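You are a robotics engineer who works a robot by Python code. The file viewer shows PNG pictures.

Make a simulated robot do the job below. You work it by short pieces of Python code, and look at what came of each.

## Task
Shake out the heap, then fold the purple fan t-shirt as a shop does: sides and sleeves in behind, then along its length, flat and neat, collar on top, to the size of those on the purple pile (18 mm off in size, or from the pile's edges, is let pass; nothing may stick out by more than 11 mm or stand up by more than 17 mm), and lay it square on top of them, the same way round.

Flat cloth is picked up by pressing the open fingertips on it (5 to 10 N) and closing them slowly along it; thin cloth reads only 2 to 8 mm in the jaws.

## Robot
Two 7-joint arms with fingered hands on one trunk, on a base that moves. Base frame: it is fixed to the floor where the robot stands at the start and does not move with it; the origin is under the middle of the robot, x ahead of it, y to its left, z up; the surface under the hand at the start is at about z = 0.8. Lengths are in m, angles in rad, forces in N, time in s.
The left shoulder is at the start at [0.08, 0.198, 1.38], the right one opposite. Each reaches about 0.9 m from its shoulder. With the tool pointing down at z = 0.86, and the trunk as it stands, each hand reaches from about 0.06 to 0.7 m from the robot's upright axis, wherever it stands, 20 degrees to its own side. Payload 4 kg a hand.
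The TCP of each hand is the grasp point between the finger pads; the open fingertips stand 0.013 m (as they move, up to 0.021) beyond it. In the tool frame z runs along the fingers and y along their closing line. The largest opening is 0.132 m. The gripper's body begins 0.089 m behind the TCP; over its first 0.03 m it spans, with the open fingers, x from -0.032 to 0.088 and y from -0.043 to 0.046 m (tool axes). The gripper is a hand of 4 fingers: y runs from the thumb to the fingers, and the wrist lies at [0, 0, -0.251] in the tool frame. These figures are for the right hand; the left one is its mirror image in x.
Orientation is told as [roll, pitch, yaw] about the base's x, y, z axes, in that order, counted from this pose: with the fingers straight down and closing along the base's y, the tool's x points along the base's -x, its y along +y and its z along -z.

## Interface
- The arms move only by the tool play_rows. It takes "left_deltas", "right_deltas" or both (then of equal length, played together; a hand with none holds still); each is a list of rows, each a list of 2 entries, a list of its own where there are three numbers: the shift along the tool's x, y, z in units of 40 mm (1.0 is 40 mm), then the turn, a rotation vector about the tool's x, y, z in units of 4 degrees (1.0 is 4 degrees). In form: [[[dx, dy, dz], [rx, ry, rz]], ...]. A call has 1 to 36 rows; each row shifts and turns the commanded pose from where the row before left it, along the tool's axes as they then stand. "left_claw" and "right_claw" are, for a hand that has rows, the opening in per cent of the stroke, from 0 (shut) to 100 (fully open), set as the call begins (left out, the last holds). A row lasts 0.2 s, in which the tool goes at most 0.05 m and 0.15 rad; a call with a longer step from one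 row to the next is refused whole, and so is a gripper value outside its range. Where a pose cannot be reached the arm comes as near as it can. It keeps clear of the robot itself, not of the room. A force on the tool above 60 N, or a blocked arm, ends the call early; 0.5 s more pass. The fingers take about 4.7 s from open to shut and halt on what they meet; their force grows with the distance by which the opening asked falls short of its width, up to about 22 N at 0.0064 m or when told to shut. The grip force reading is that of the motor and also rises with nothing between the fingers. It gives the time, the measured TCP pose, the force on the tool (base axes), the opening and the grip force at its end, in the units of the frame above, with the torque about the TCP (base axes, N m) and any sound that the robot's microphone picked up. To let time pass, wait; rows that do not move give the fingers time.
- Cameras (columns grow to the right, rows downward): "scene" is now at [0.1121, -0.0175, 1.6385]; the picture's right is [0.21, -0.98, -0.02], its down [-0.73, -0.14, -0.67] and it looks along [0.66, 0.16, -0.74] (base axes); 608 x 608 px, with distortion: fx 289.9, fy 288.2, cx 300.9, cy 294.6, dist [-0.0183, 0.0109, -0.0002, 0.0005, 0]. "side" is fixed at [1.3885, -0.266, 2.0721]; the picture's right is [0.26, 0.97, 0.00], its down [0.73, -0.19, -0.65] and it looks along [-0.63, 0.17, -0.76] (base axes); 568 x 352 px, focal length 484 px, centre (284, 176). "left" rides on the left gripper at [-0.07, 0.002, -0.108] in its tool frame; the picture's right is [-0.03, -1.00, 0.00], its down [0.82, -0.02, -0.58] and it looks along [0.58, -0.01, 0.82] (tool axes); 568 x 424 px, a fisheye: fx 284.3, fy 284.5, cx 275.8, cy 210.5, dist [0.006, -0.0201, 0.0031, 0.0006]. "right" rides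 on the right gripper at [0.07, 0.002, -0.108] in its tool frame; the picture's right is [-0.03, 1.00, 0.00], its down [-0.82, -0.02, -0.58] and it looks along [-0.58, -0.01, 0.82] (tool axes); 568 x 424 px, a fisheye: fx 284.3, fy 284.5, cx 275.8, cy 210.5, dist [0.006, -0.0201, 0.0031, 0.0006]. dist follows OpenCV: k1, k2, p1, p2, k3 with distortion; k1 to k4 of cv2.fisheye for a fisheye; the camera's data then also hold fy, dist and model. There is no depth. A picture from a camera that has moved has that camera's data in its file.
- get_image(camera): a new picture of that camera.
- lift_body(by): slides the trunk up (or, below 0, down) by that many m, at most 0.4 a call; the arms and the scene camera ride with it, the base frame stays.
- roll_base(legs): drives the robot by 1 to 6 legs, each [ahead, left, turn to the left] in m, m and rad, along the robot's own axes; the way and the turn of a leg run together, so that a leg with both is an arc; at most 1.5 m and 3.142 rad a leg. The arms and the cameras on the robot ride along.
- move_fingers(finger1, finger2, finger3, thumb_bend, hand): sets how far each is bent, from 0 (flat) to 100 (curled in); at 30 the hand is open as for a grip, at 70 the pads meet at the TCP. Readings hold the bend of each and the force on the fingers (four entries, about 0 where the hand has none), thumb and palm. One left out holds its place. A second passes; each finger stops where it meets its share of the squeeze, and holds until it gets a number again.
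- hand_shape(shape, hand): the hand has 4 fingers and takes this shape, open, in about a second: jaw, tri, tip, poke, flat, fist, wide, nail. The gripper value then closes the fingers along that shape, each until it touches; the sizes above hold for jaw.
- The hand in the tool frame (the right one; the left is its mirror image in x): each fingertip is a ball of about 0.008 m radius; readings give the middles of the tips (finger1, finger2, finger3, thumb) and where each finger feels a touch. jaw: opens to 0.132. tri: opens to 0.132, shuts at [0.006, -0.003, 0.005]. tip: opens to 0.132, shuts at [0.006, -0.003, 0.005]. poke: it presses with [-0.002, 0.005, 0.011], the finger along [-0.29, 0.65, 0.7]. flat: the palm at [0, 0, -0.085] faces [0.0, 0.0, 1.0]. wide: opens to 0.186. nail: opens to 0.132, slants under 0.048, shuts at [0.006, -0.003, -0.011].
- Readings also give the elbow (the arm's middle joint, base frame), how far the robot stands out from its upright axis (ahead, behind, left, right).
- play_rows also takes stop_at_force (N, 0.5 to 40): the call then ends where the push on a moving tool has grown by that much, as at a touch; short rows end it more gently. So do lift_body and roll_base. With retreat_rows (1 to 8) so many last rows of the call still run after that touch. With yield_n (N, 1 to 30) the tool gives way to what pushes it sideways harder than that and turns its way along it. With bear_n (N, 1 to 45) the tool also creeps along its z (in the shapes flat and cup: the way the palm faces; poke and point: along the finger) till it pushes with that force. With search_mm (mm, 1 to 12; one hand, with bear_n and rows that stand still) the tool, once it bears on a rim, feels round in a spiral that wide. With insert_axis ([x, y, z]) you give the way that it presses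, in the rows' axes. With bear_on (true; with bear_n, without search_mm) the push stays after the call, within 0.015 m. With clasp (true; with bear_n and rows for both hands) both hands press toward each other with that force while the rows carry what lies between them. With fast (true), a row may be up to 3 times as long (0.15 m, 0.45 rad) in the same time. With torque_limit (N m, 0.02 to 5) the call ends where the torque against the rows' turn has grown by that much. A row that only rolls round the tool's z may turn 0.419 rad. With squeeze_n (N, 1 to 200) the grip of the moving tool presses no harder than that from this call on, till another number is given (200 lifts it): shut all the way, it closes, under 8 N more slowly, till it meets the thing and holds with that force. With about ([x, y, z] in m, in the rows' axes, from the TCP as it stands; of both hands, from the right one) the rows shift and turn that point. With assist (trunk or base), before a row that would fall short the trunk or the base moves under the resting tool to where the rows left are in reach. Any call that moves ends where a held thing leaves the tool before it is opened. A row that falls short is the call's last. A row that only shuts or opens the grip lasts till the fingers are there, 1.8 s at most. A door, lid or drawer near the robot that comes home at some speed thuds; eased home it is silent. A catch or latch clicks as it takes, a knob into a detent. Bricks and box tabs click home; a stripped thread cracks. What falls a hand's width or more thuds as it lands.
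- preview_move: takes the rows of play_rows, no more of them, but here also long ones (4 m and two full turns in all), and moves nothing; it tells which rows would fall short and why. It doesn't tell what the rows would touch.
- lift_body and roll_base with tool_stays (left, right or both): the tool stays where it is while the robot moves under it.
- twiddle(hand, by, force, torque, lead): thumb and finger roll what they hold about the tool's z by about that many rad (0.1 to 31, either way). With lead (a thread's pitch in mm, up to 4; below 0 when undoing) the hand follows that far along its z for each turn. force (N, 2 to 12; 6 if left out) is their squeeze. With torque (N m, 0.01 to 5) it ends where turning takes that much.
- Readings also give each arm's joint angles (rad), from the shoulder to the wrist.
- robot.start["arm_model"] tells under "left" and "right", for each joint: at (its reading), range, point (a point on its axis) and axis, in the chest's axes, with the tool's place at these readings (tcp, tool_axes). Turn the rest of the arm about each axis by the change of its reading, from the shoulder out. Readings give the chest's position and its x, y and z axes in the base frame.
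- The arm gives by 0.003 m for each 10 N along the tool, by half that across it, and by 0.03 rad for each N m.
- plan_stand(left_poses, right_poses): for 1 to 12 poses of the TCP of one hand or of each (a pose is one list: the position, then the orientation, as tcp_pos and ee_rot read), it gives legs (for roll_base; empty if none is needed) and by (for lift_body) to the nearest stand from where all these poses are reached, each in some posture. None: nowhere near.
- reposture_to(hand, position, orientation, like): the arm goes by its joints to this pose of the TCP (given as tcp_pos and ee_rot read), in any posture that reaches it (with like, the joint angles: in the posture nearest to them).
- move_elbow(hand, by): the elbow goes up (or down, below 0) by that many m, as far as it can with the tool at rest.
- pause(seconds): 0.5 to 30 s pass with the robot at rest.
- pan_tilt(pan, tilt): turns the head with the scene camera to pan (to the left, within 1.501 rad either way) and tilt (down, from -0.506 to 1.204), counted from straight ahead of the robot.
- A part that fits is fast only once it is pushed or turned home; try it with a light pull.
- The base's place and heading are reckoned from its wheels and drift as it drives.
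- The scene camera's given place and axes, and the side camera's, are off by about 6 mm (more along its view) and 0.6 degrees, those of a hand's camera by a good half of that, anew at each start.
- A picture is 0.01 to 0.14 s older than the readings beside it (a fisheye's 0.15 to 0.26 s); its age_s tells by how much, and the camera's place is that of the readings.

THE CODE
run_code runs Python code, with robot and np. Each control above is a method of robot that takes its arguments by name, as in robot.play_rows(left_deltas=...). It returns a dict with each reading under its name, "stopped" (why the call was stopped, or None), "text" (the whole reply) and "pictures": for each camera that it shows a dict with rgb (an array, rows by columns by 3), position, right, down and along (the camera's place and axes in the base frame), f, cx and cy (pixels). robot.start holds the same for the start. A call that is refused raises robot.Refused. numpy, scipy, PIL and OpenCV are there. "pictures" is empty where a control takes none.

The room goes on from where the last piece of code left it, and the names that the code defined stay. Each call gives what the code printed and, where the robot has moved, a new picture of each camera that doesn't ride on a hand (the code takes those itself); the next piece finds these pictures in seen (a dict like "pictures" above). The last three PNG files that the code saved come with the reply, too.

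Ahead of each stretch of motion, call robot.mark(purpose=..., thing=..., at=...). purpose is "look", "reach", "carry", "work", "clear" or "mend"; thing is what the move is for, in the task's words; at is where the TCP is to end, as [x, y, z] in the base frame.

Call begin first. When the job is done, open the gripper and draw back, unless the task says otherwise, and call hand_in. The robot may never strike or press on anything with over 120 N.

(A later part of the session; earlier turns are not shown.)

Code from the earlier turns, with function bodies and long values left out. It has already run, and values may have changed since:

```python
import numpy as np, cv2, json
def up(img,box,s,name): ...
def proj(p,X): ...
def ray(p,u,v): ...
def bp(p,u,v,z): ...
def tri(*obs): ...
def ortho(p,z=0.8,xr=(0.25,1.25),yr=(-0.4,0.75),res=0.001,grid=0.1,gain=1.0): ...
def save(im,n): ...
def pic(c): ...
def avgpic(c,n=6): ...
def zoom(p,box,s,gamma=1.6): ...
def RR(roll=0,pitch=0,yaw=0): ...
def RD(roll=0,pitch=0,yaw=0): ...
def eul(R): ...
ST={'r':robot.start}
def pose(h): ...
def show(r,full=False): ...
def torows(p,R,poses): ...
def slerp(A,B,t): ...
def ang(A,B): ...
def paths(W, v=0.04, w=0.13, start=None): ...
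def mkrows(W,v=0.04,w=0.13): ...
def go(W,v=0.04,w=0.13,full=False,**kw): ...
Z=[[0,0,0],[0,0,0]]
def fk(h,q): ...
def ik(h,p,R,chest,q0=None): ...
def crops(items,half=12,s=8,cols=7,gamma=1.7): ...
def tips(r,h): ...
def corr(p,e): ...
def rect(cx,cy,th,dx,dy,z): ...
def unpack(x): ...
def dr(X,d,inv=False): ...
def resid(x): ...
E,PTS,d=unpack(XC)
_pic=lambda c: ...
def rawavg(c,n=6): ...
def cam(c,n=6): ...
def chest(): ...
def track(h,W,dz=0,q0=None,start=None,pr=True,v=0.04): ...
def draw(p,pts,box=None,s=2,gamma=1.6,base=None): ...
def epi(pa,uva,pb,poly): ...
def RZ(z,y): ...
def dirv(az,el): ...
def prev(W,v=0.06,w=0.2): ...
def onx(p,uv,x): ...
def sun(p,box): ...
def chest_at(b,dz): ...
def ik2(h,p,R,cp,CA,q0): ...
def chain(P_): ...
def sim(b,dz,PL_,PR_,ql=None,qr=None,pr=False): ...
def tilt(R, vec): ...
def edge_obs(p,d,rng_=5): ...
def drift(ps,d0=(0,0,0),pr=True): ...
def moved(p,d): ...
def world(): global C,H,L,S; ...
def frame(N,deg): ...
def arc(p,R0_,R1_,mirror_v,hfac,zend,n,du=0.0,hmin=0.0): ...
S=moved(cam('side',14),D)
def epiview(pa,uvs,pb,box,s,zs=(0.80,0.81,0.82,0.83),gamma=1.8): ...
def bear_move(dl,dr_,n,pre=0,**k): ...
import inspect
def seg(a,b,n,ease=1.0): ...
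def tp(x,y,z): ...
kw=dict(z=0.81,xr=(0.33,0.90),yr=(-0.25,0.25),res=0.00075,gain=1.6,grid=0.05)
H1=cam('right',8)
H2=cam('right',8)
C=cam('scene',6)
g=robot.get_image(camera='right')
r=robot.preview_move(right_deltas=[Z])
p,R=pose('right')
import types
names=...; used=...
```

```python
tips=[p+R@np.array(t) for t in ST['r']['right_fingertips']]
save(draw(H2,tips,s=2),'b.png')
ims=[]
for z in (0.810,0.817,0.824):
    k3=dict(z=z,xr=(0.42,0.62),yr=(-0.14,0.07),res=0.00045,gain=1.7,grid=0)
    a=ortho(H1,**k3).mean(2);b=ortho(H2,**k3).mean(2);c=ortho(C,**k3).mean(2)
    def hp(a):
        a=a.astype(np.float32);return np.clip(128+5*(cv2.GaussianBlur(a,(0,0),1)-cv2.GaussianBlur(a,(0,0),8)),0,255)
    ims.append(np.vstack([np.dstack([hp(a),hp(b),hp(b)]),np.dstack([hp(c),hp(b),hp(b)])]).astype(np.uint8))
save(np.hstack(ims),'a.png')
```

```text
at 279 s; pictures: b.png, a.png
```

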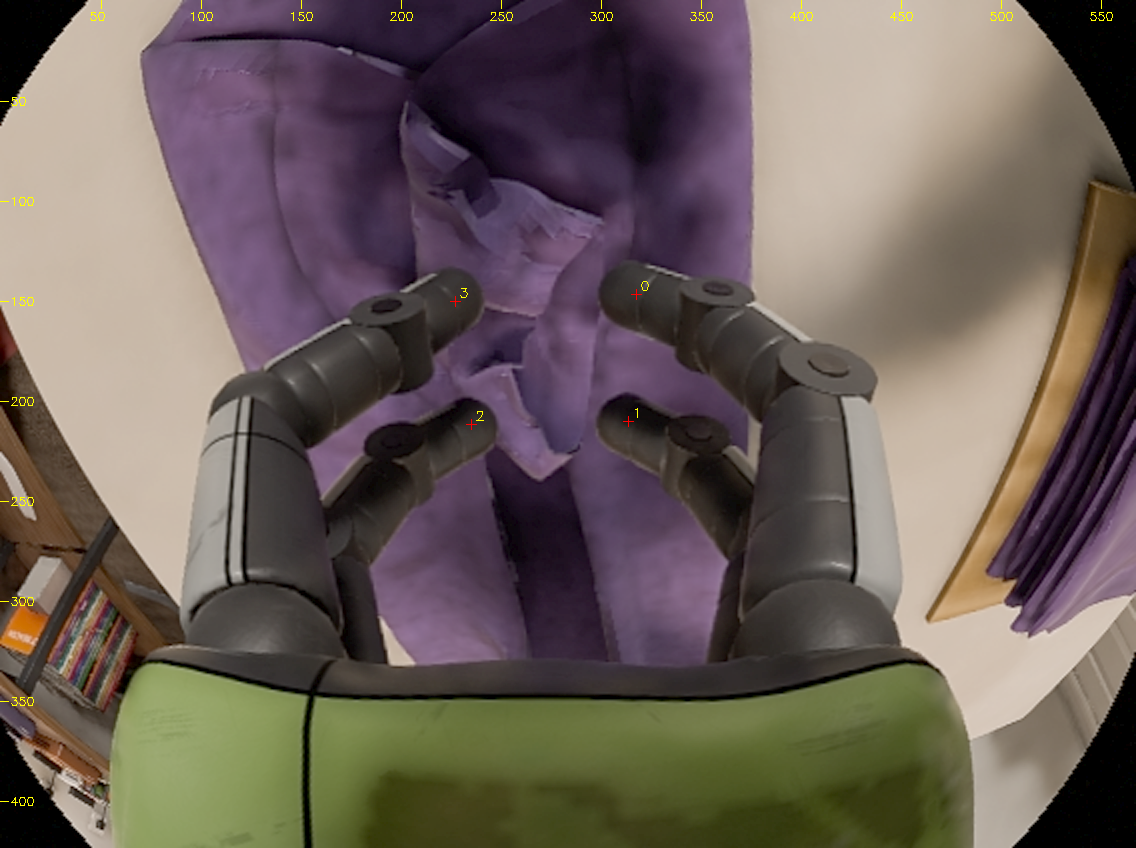

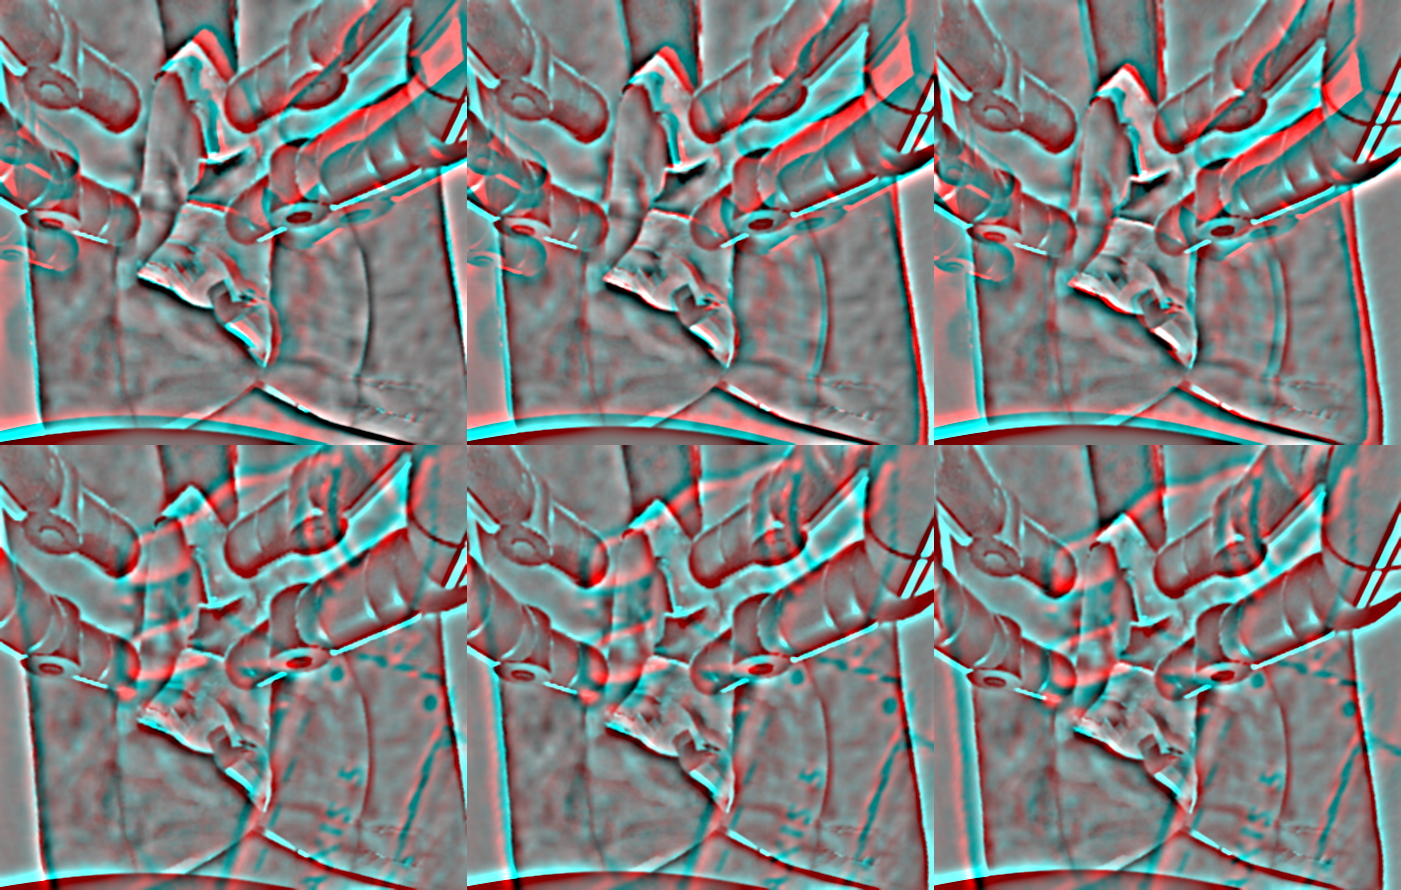

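```python
Rp=tilt(RD(0,0,0),[0,-2.5])
robot.mark(purpose='mend',thing='purple fan t-shirt: stroke the left sleeve tip flat',at=[0.521,-0.032,0.82])
r=go({'right':[(np.array([0.521,0.019,0.845]),Rp),(np.array([0.521,0.019,0.824]),Rp)]},v=[0.015,0.01])
r=show(robot.play_rows(right_deltas=[Z]*6,bear_n=5))
H=cam('right',3)
save(zoom(H,(0,0,568,424),2),'b.png')
```

```text
t 281.0 stopped None
  left [0.8156, 0.0417, 0.8932] [-8.3, 12.1, 178.9] F [-1.7, -3.7, -2.1] w 0.0338 g 0.0 ff [0.0, 0.0, 0.1, 0.0, 0.0, 0.1] q [-0.476, 0.778, -0.049, 1.176, 1.997, 2.358, 1.433]
  right [0.5215, 0.02, 0.8243] [-2.3, 0.1, 0.1] F [-2.7, -1.9, 0.1] w 0.0274 g 0.0 ff [0.0, 0.0, 0.0, 0.0, 0.1, 0.0] q [-0.295, -0.731, 1.025, 1.592, 2.182, 2.409, 0.583]
t 282.8 stopped None
  left [0.8155, 0.0418, 0.8933] [-8.3, 12.1, 178.9] F [-1.6, -3.9, -1.6] w 0.0338 g 0.0 ff [0.1, 0.0, 0.0, 0.0, 0.1, 0.0] q [-0.476, 0.78, -0.049, 1.176, 1.998, 2.356, 1.435]
  right [0.521, 0.0196, 0.8207] [-2.4, 0.0, 0.1] F [-2.1, -0.3, 4.4] w 0.0263 g 0.2 ff [0.1, 0.0, 0.0, 0.0, 0.0, 0.0] q [-0.293, -0.726, 1.009, 1.595, 2.192, 2.393, 0.595]
at 283 s; pictures: scene, side, b.png
```

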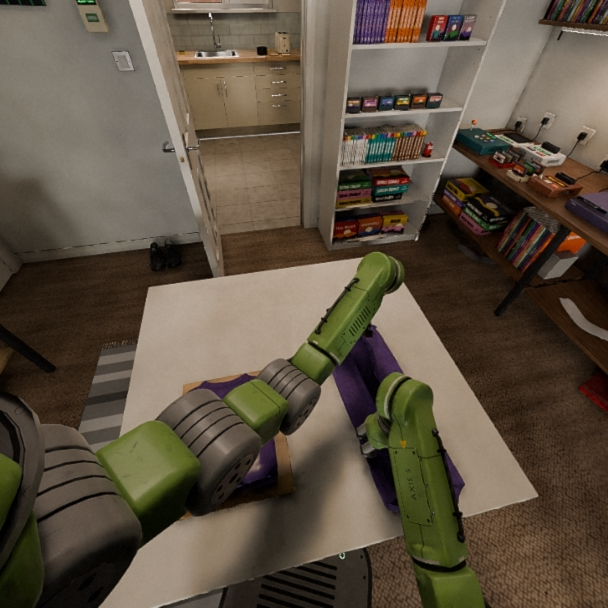

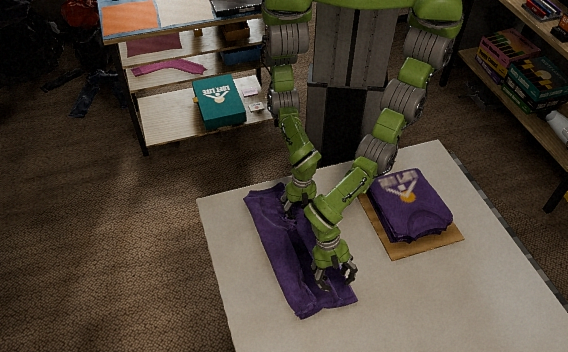

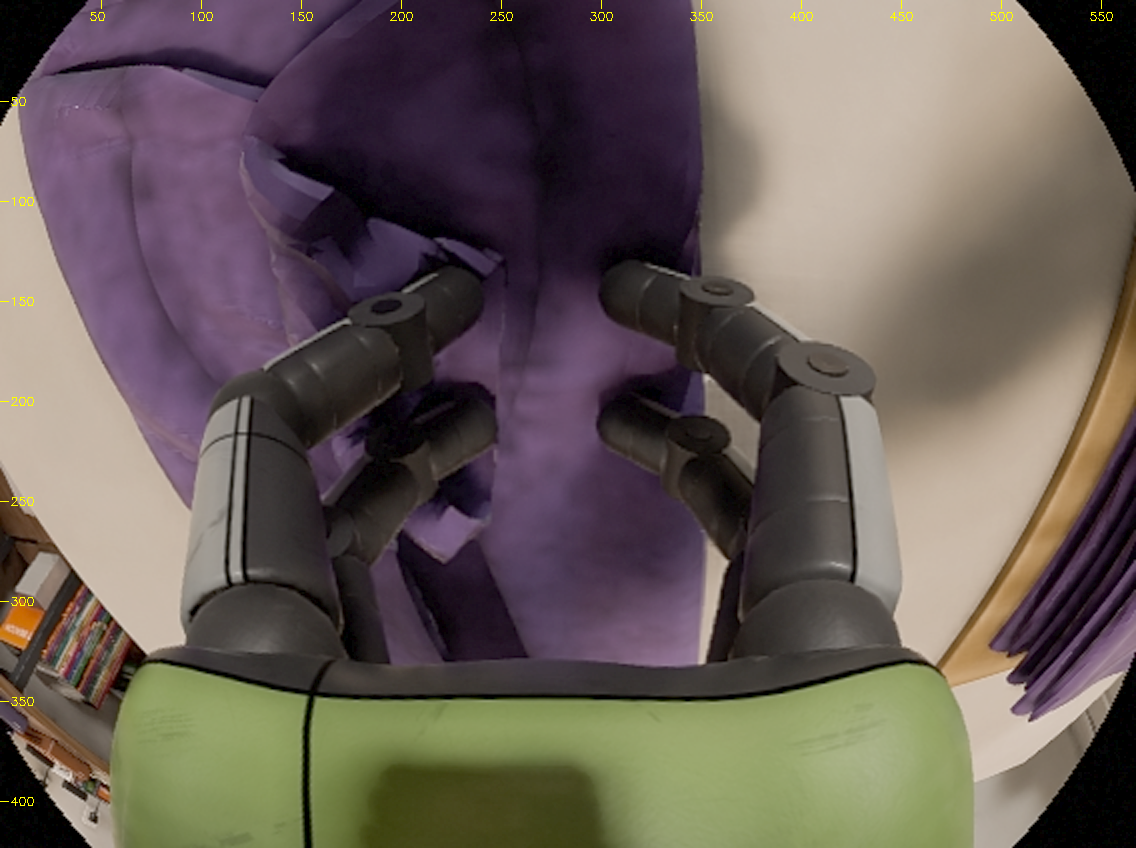

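```python
p,R=pose('right')
s0=0.0265+0.016
PIN=p+R@np.array([0,s0/2,0.005]); PIN[2]-=0.001
def pinpose(s,dif=0.004):
    Q=tilt(RD(0,0,0),[0,-np.degrees(np.arcsin(dif/s))]); return (PIN-Q@np.array([0,s/2,0.005]),Q)
A=[pinpose(s0)]*2
r=show(robot.play_rows(right_deltas=torows(p,R,A)+[Z],bear_n=5))
p,R=pose('right'); PIN=p+R@np.array([0,s0/2,0.005])
s1=0.58*0.132+0.016
A=[pinpose(s0+(s1-s0)*k/9) for k in range(1,10)]
r=show(robot.play_rows(right_deltas=torows(p,R,A),bear_n=5,right_claw=58))
world()
save(np.hstack([ortho(C,**kw),ortho(S,**kw)]),'a.png')
save(zoom(H,(0,0,568,424),2),'b.png')
```

```text
t 283.9 stopped None
  left [0.8155, 0.0418, 0.8933] [-8.3, 12.1, 178.9] F [-2.3, -3.7, -0.9] w 0.0338 g 0.2 ff [0.0, 0.0, 0.0, 0.0, 0.0, 0.0] q [-0.476, 0.78, -0.049, 1.175, 1.998, 2.356, 1.435]
  right [0.5216, 0.0202, 0.8206] [-5.2, 0.0, 0.0] F [-2.8, 0.2, 6.3] w 0.0265 g 0.0 ff [0.0, 0.0, 0.0, 0.1, 0.1, 0.1] q [-0.34, -0.726, 1.007, 1.593, 2.145, 2.386, 0.63]
t 286.2 stopped None
  left [0.8159, 0.0425, 0.8932] [-8.3, 12.1, 178.9] F [-2.8, -3.1, -1.3] w 0.0338 g 0.0 ff [0.1, 0.1, 0.0, 0.0, 0.0, 0.1] q [-0.476, 0.778, -0.049, 1.176, 1.998, 2.356, 1.433]
  right [0.5213, -0.0051, 0.8192] [-2.8, -0.2, 0.0] F [-0.5, 0.2, 6.5] w 0.0229 g 1.0 ff [0.1, 0.0, 0.0, 0.1, 0.0, 0.0] q [-0.209, -0.721, 1.007, 1.587, 2.204, 2.368, 0.527]
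at 287 s; pictures: scene, side, a.png, b.png
```

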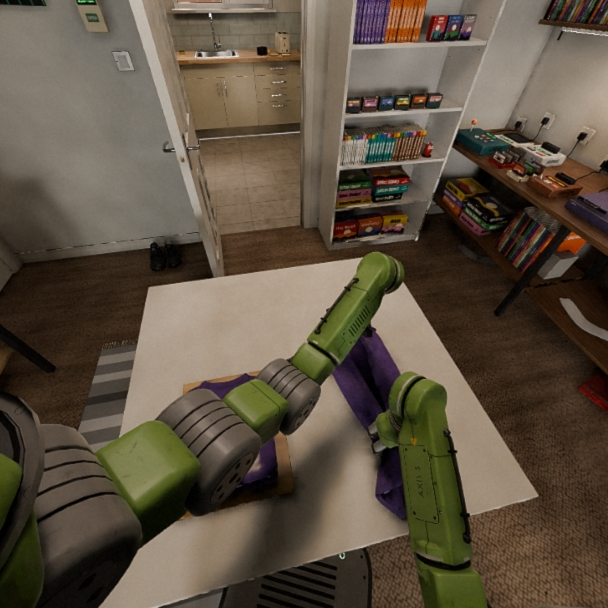

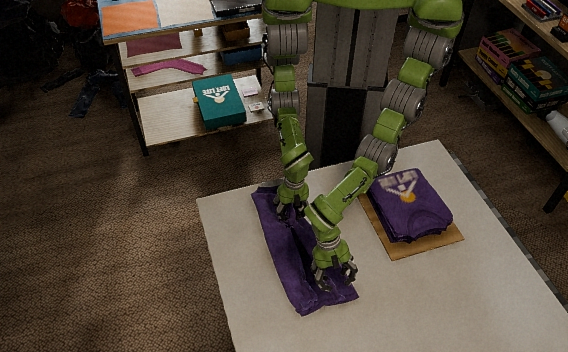

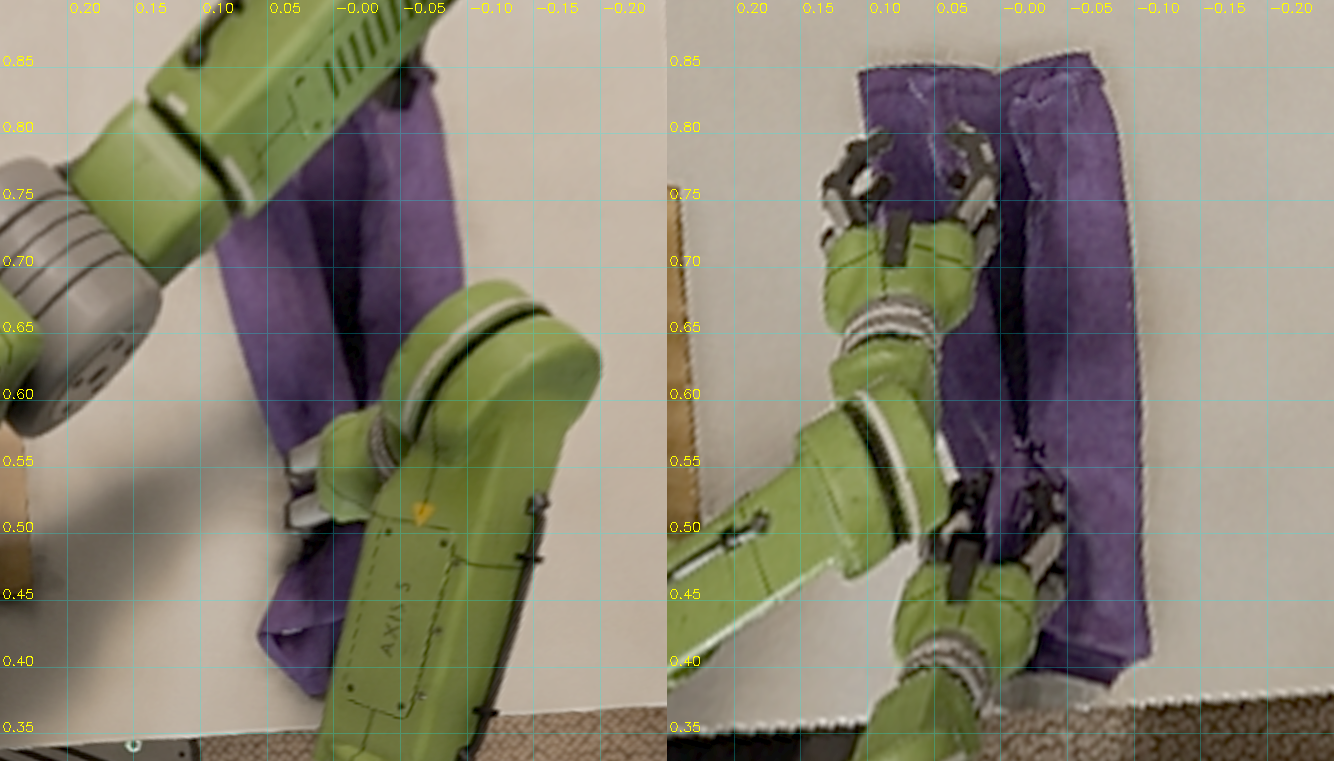

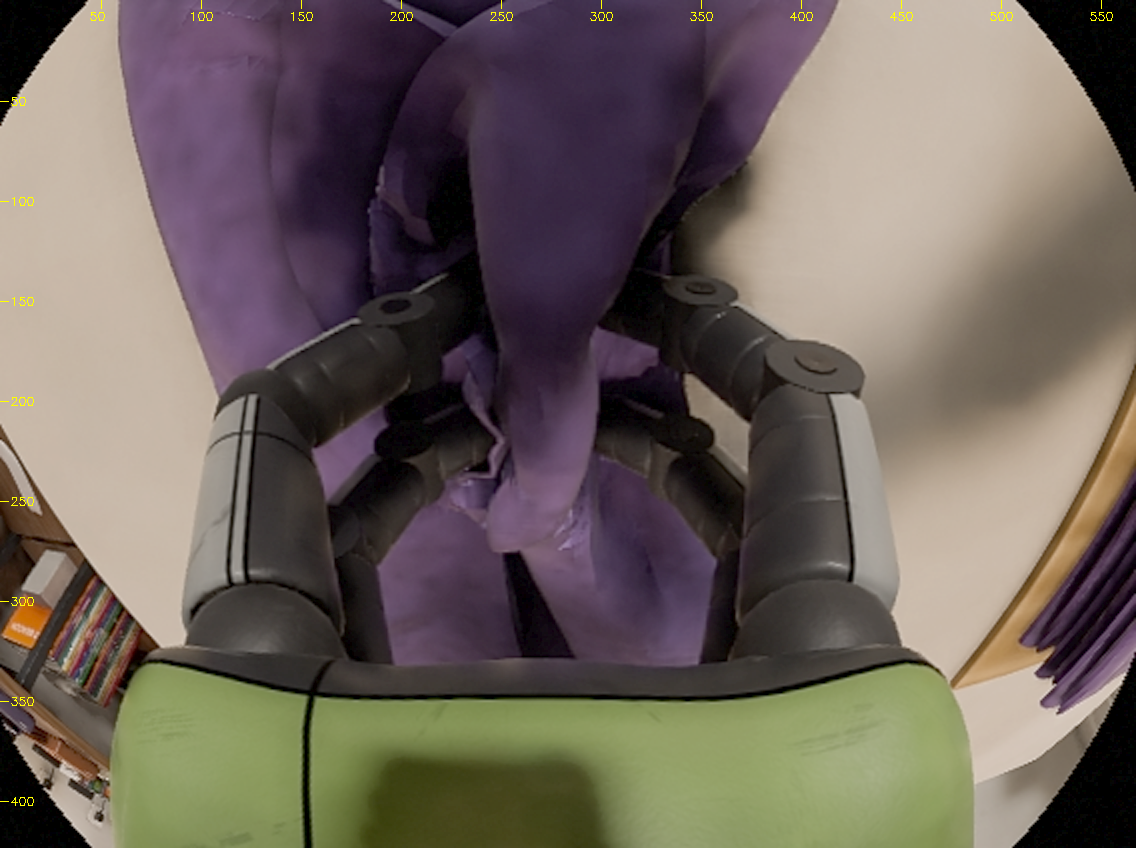

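```python
print(ST['r']['text'])
print({k:v for k,v in ST['r'].items() if k not in('pictures','text') and not k.startswith('left')})
g=robot.get_image(camera='right')
save(zoom(g['pictures']['right'],(0,0,568,424),2),'b.png')
pp=ST['r']['pictures'];print(pp.keys())
```

```text
t: 286.2
left_tcp_pos: [0.8159, 0.0425, 0.8932]
left_ee_rot: [-0.145, 0.211, 3.122]
left_ft_force: [-2.8, -3.1, -1.3]
left_wrist_torque: [0.69, -0.92, 0.21]
left_gripper_width: 0.0338
left_gripper_force: 0.0
left_shape: jaw
left_bend: [59.0, 60.0, 59.0, 60.0]
left_finger forces: [0.1, 0.1, 0.0, 0.0, 0.0, 0.1]
left_fingertips: [[-0.0182, 0.0261, 0.0059], [0.0183, 0.0245, 0.0059], [0.0179, -0.0256, 0.0054], [-0.018, -0.0255, 0.0053]]
left_joint angles: [-0.476, 0.778, -0.049, 1.176, 1.998, 2.356, 1.433]
left_elbow: [0.558, 0.229, 1.065]
right_tcp_pos: [0.5213, -0.0051, 0.8192]
right_ee_rot: [-0.049, -0.004, 0.0]
right_ft_force: [-0.5, 0.2, 6.5]
right_wrist_torque: [0.2, -0.05, 0.21]
right_gripper_width: 0.0229
right_gripper_force: 1.0
right_shape: jaw
right_bend: [66.0, 65.0, 64.0, 63.0]
right_finger forces: [0.1, 0.0, 0.0, 0.1, 0.0, 0.0]
right_fingertips: [[0.0179, 0.0155, 0.0046], [-0.0178, 0.0159, 0.0037], [-0.0177, -0.0173, 0.0051], [0.0175, -0.0185, 0.0048]]
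right_joint angles: [-0.209, -0.721, 1.007, 1.587, 2.204, 2.368, 0.527]
right_elbow: [0.22, 0.051, 1.008]
right joints allow a turn about the tool's z of: [2.793, -3.665]
trunk travel left (down, up): [-0.695, 0.145]
robot x, y, heading: [0.2423, 0.2626, -0.349]
stands out: [0.66, 0.28, 0.29, 0.28]
chest position: [0.2431, 0.2587, 1.2915]
chest axes: [[0.939, -0.344, -0.0016], [0.344, 0.939, 0.0004], [0.0014, -0.001, 1.0]]
head pan, tilt: [0.213, 0.836]
{'stopped': None, 't': 286.2, 'right_tcp_pos': [0.5213, -0.0051, 0.8192], 'right_ee_rot': [-0.049, -0.004, 0.0], 'right_ft_force': [-0.5, 0.2, 6.5], 'right_wrist_torque': [0.2, -0.05, 0.21], 'right_gripper_width': 0.0229, 'right_gripper_force': 1.0, 'right_shape': 'jaw', 'right_bend': [66.0, 65.0, 64.0, 63.0], 'right_finger forces': [0.1, 0.0, 0.0, 0.1, 0.0, 0.0], 'right_fingertips': [[0.0179, 0.0155, 0.0046], [-0.0178, 0.0159, 0.0037], [-0.0177, -0.0173, 0.0051], [0.0175, -0.0185, 0.0048]], 'right_joint angles': [-0.209, -0.721, 1.007, 1.587, 2.204, 2.368, 0.527], 'right_elbow': [0.22, 0.051, 1.008], "right joints allow a turn about the tool's z of": [2.793, -3.665], 'trunk travel left (down, up)': [-0.695, 0.145], 'robot x, y, heading': [0.2423, 0.2626, -0.349], 'stands out': [0.66, 0.28, 0.29, 0.28], 'chest position': [0.2431, 0.2587, 1.2915], 'chest axes': [[0.939, -0.344, -0.0016], [0.344, 0.939, 0.0004], [0.0014, -0.001, 1.0]], 'head pan, tilt': [0.213, 0.836]}
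dict_keys([])
at 287 s; pictures: b.png
```

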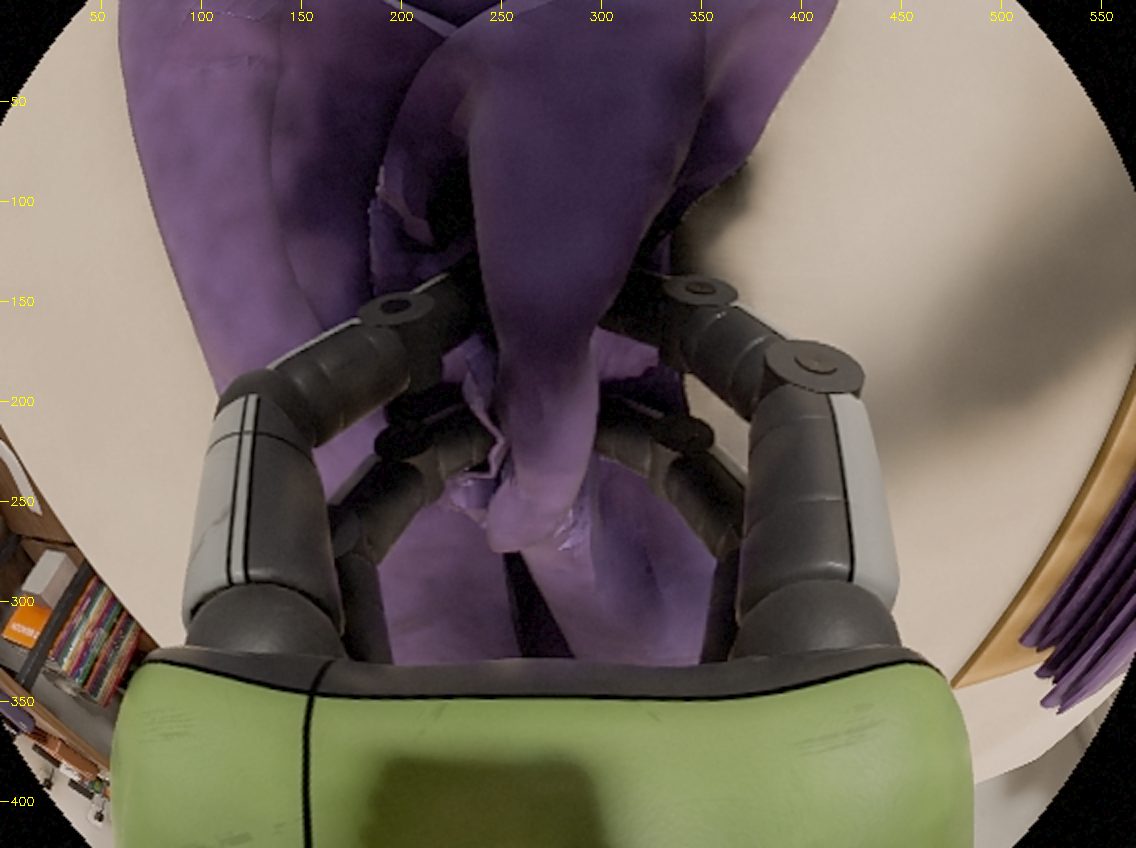

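```python
robot.mark(purpose='mend',thing='purple fan t-shirt: spread the gathered ridge',at=[0.521,-0.012,0.821])
p,R=pose('right')
show(robot.play_rows(right_deltas=torows(p,R,[(p+[0,0,0.002],RD(0,0,0))])+[Z]))
p,R=pose('right')
r=show(robot.play_rows(right_deltas=torows(p,R,[(p+np.array([0,-0.005,0])*k/5,R) for k in range(1,6)]),right_claw=36))
world()
save(np.hstack([ortho(C,**kw),ortho(S,**kw)]),'a.png')
save(zoom(H,(0,0,568,424),2),'b.png')
```

```text
t 287.2 stopped None
  left [0.816, 0.0422, 0.8931] [-8.3, 12.1, 178.9] F [-2.3, -3.0, -1.2] w 0.0338 g 0.0 ff [0.0, 0.0, 0.1, 0.1, 0.1, 0.1] q [-0.476, 0.778, -0.049, 1.176, 1.998, 2.358, 1.433]
  right [0.5209, -0.0055, 0.8199] [0.2, 0.0, 0.0] F [-1.9, -0.7, 2.8] w 0.0232 g 0.8 ff [0.0, 0.0, 0.1, 0.0, 0.1, 0.0] q [-0.162, -0.717, 1.018, 1.574, 2.241, 2.391, 0.478]
t 288.8 stopped None
  left [0.8161, 0.042, 0.893] [-8.3, 12.1, 178.9] F [-1.9, -4.0, -0.9] w 0.0338 g 0.1 ff [0.0, 0.0, 0.0, 0.0, 0.0, 0.1] q [-0.476, 0.778, -0.049, 1.176, 1.997, 2.358, 1.433]
  right [0.5209, -0.011, 0.8194] [0.1, 0.0, 0.1] F [-2.0, -1.7, -0.2] w 0.0335 g 9.1 ff [0.0, 0.1, 0.0, 0.0, 0.0, 0.0] q [-0.143, -0.714, 1.019, 1.567, 2.239, 2.389, 0.461]
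at 290 s; pictures: scene, side, a.png, b.png
```

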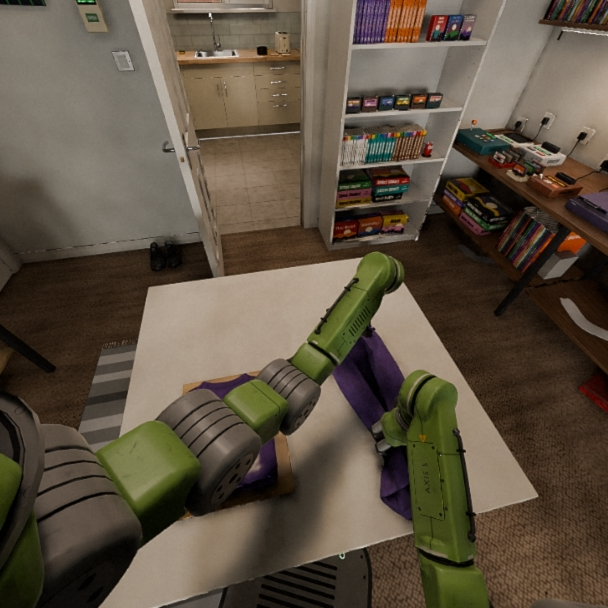

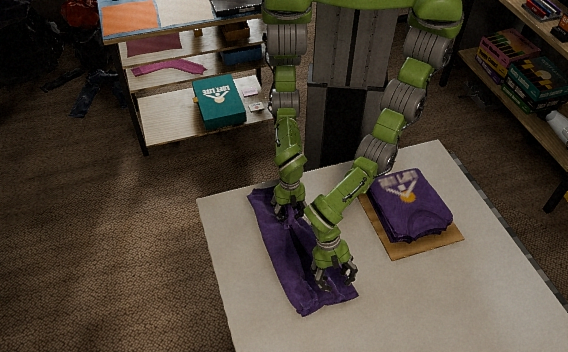

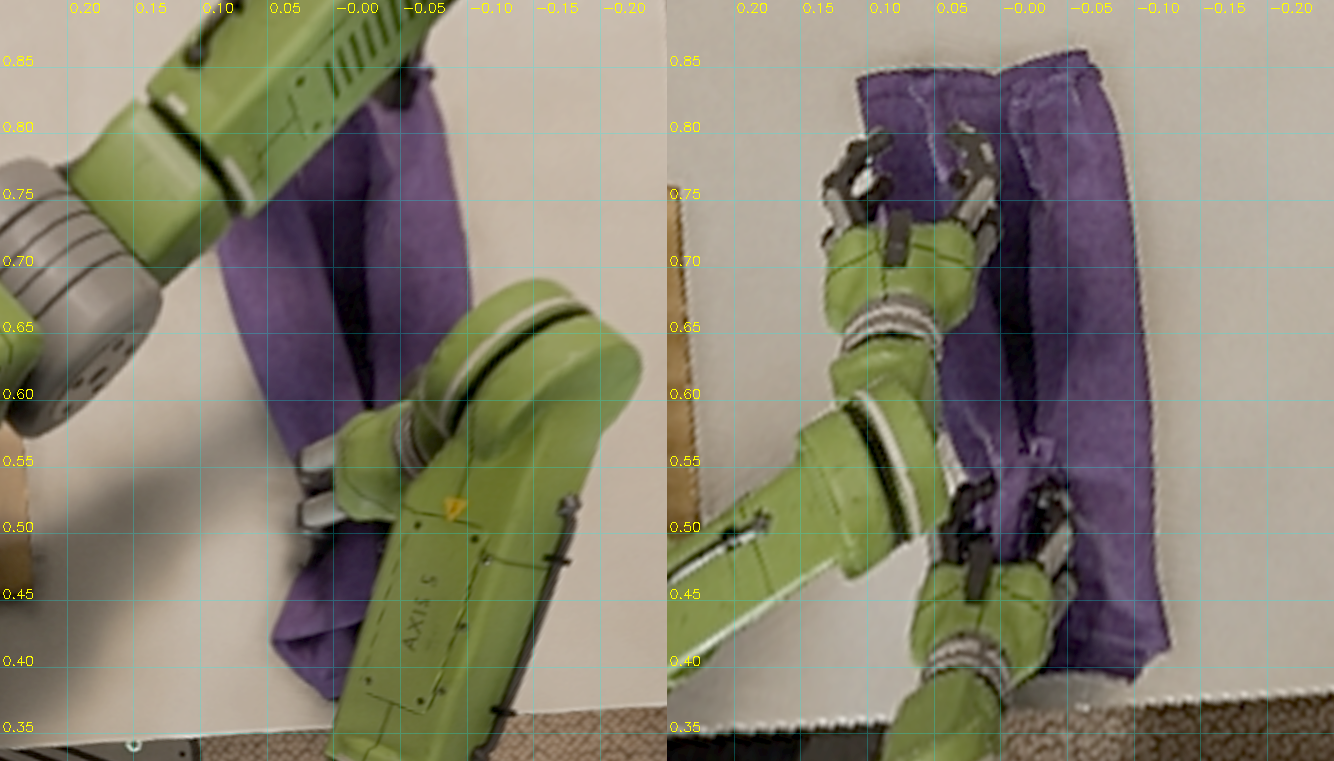

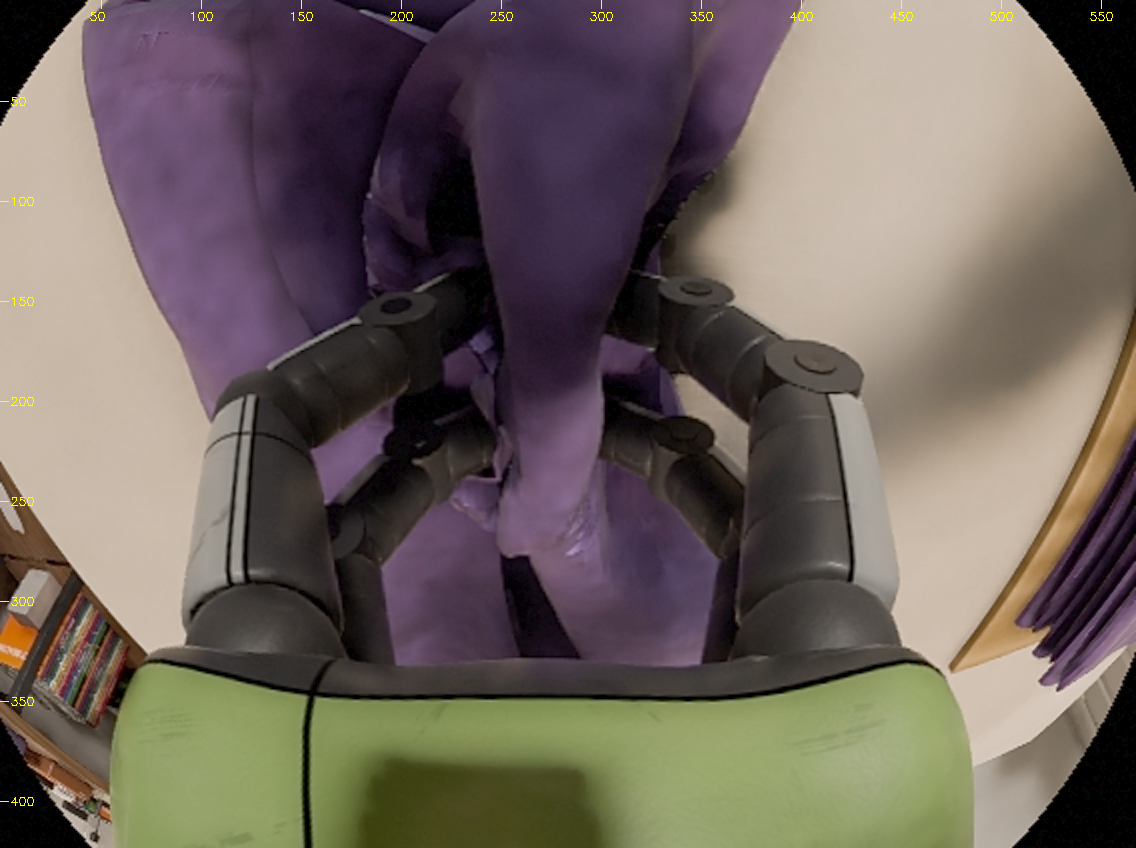

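```python
print(ST['r']['right_bend'],ST['r']['right_fingertips'])
print([l for l in ST['r']['text'].split('\n') if not l.startswith('left')])
r=robot.preview_move(right_deltas=[Z]);print(r['text'])
H=cam('right',8)
save(zoom(H,(150,80,400,300),4.5,gamma=2.4),'b.png')
save(np.hstack([zoom(C,(340,390,450,520),6,gamma=2),cv2.resize(zoom(S,(240,170,340,260),7,gamma=2),(866,780))]),'c.png')
```

```text
[68.0, 67.0, 68.0, 59.0] [[0.0179, 0.014, 0.0014], [-0.0181, 0.0153, 0.0012], [-0.0185, -0.014, 0.001], [0.0194, -0.0198, 0.0016]]
['t: 288.8', 'right_tcp_pos: [0.5209, -0.011, 0.8194]', 'right_ee_rot: [0.002, 0.0, 0.002]', 'right_ft_force: [-2.0, -1.7, -0.2]', 'right_wrist_torque: [0.35, -0.3, 0.29]', 'right_gripper_width: 0.0335', 'right_gripper_force: 9.1', 'right_shape: jaw', 'right_bend: [68.0, 67.0, 68.0, 59.0]', 'right_finger forces: [0.0, 0.1, 0.0, 0.0, 0.0, 0.0]', 'right_fingertips: [[0.0179, 0.014, 0.0014], [-0.0181, 0.0153, 0.0012], [-0.0185, -0.014, 0.001], [0.0194, -0.0198, 0.0016]]', 'right_joint angles: [-0.143, -0.714, 1.019, 1.567, 2.239, 2.389, 0.461]', 'right_elbow: [0.224, 0.052, 1.009]', "right joints allow a turn about the tool's z of: [2.793, -3.665]", 'trunk travel left (down, up): [-0.695, 0.145]', 'robot x, y, heading: [0.2423, 0.2626, -0.349]', 'stands out: [0.66, 0.28, 0.29, 0.28]', 'chest position: [0.2435, 0.2581, 1.2913]', 'chest axes: [[0.939, -0.344, -0.0021], [0.344, 0.939, 0.0008], [0.0017, -0.0015, 1.0]]', 'head pan, tilt: [0.213, 0.836]']
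every row is in reach
right fingertips at the last pose, as now bent (base frame): [[0.503, 0.005, 0.815], [0.539, 0.006, 0.815], [0.539, -0.027, 0.815], [0.502, -0.029, 0.815]]
at 290 s; pictures: scene, side, b.png, c.png
```

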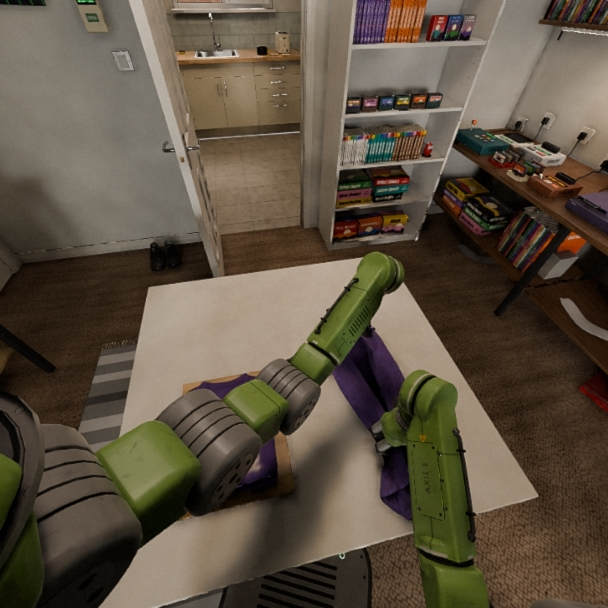

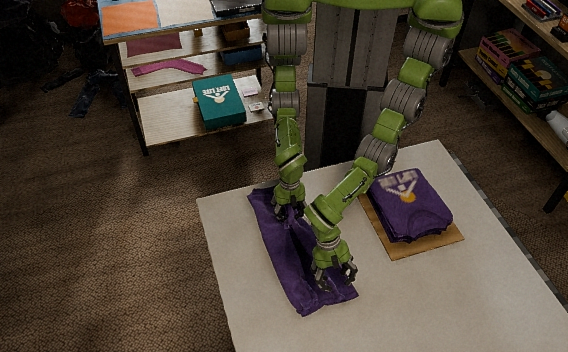

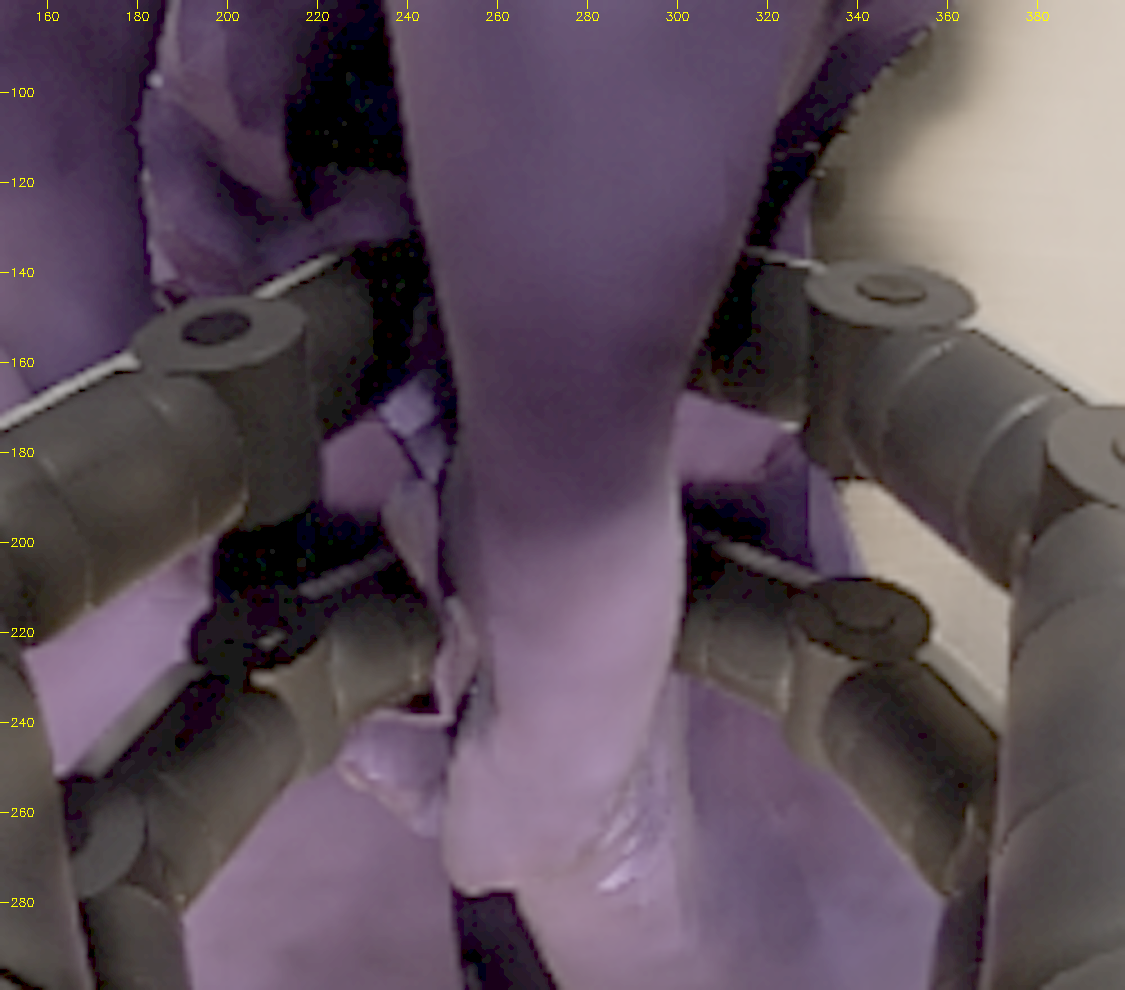

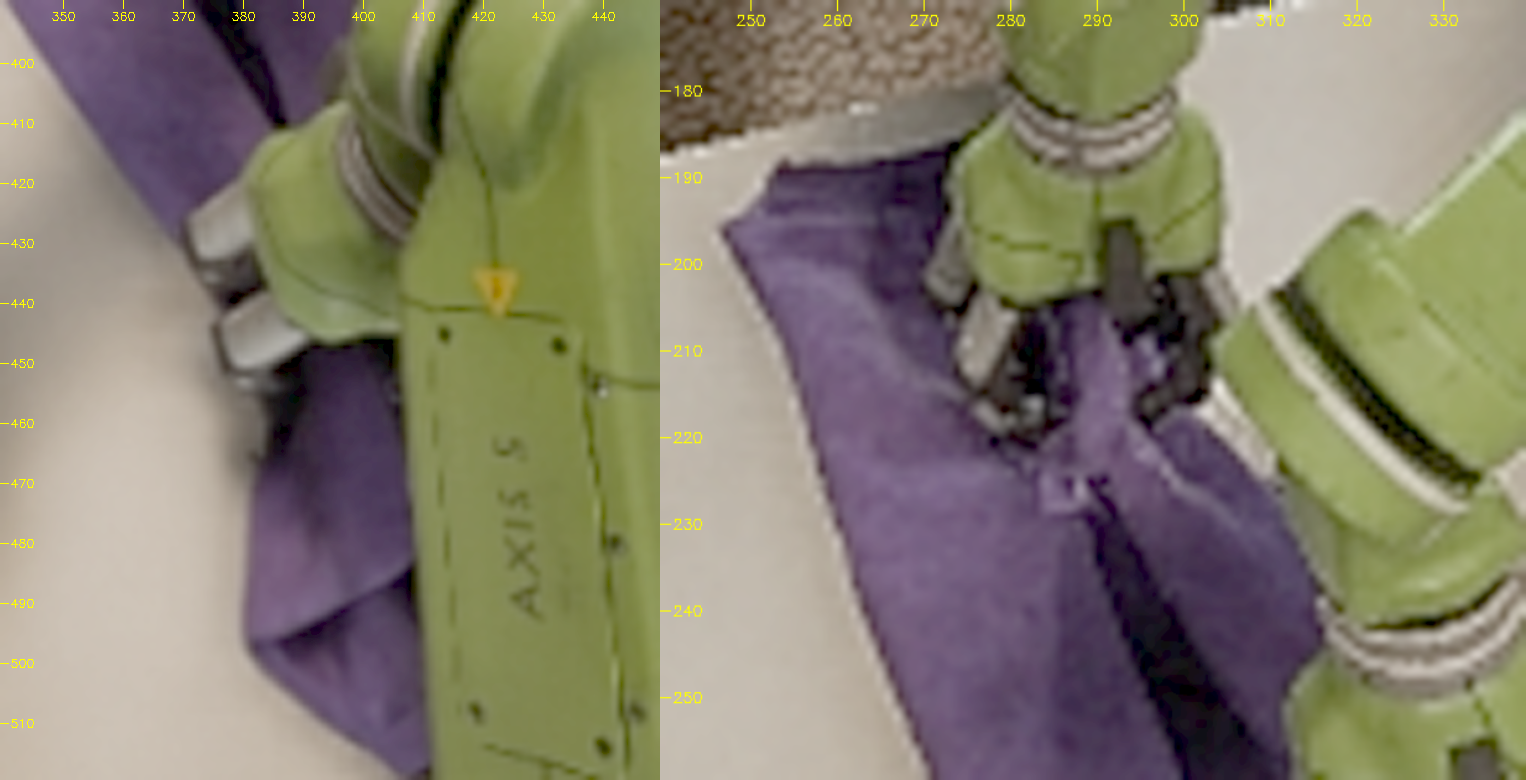

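```python
p,R=pose('right')
r=show(robot.play_rows(right_deltas=torows(p,R,[(p+np.array([0,0.004,0.018])*k/6,R) for k in range(1,7)])+[Z]*2,right_claw=45))
print(r['right_bend'],r['right_fingertips'])
world()
save(np.hstack([ortho(C,**kw),ortho(S,**kw)]),'a.png')
save(zoom(H,(0,0,568,424),2),'b.png')
```

```text
t 291.3 stopped None
  left [0.816, 0.0421, 0.8931] [-8.3, 12.1, 178.9] F [-1.0, -3.4, -1.1] w 0.0338 g 0.1 ff [0.1, 0.1, 0.0, 0.0, 0.0, 0.0] q [-0.476, 0.778, -0.049, 1.178, 1.997, 2.358, 1.433]
  right [0.5212, -0.0064, 0.8376] [0.1, 0.0, 0.0] F [-1.4, -1.5, 0.3] w 0.0592 g 0.1 ff [0.0, 0.0, 0.0, 0.0, 0.0, 0.1] q [-0.159, -0.745, 1.086, 1.571, 2.189, 2.461, 0.424]
[52.0, 52.0, 52.0, 52.0] [[0.0179, 0.0368, 0.0062], [-0.0184, 0.0377, 0.005], [-0.0187, -0.037, 0.0051], [0.0188, -0.0384, 0.0052]]
at 291 s; pictures: scene, side, a.png, b.png
```

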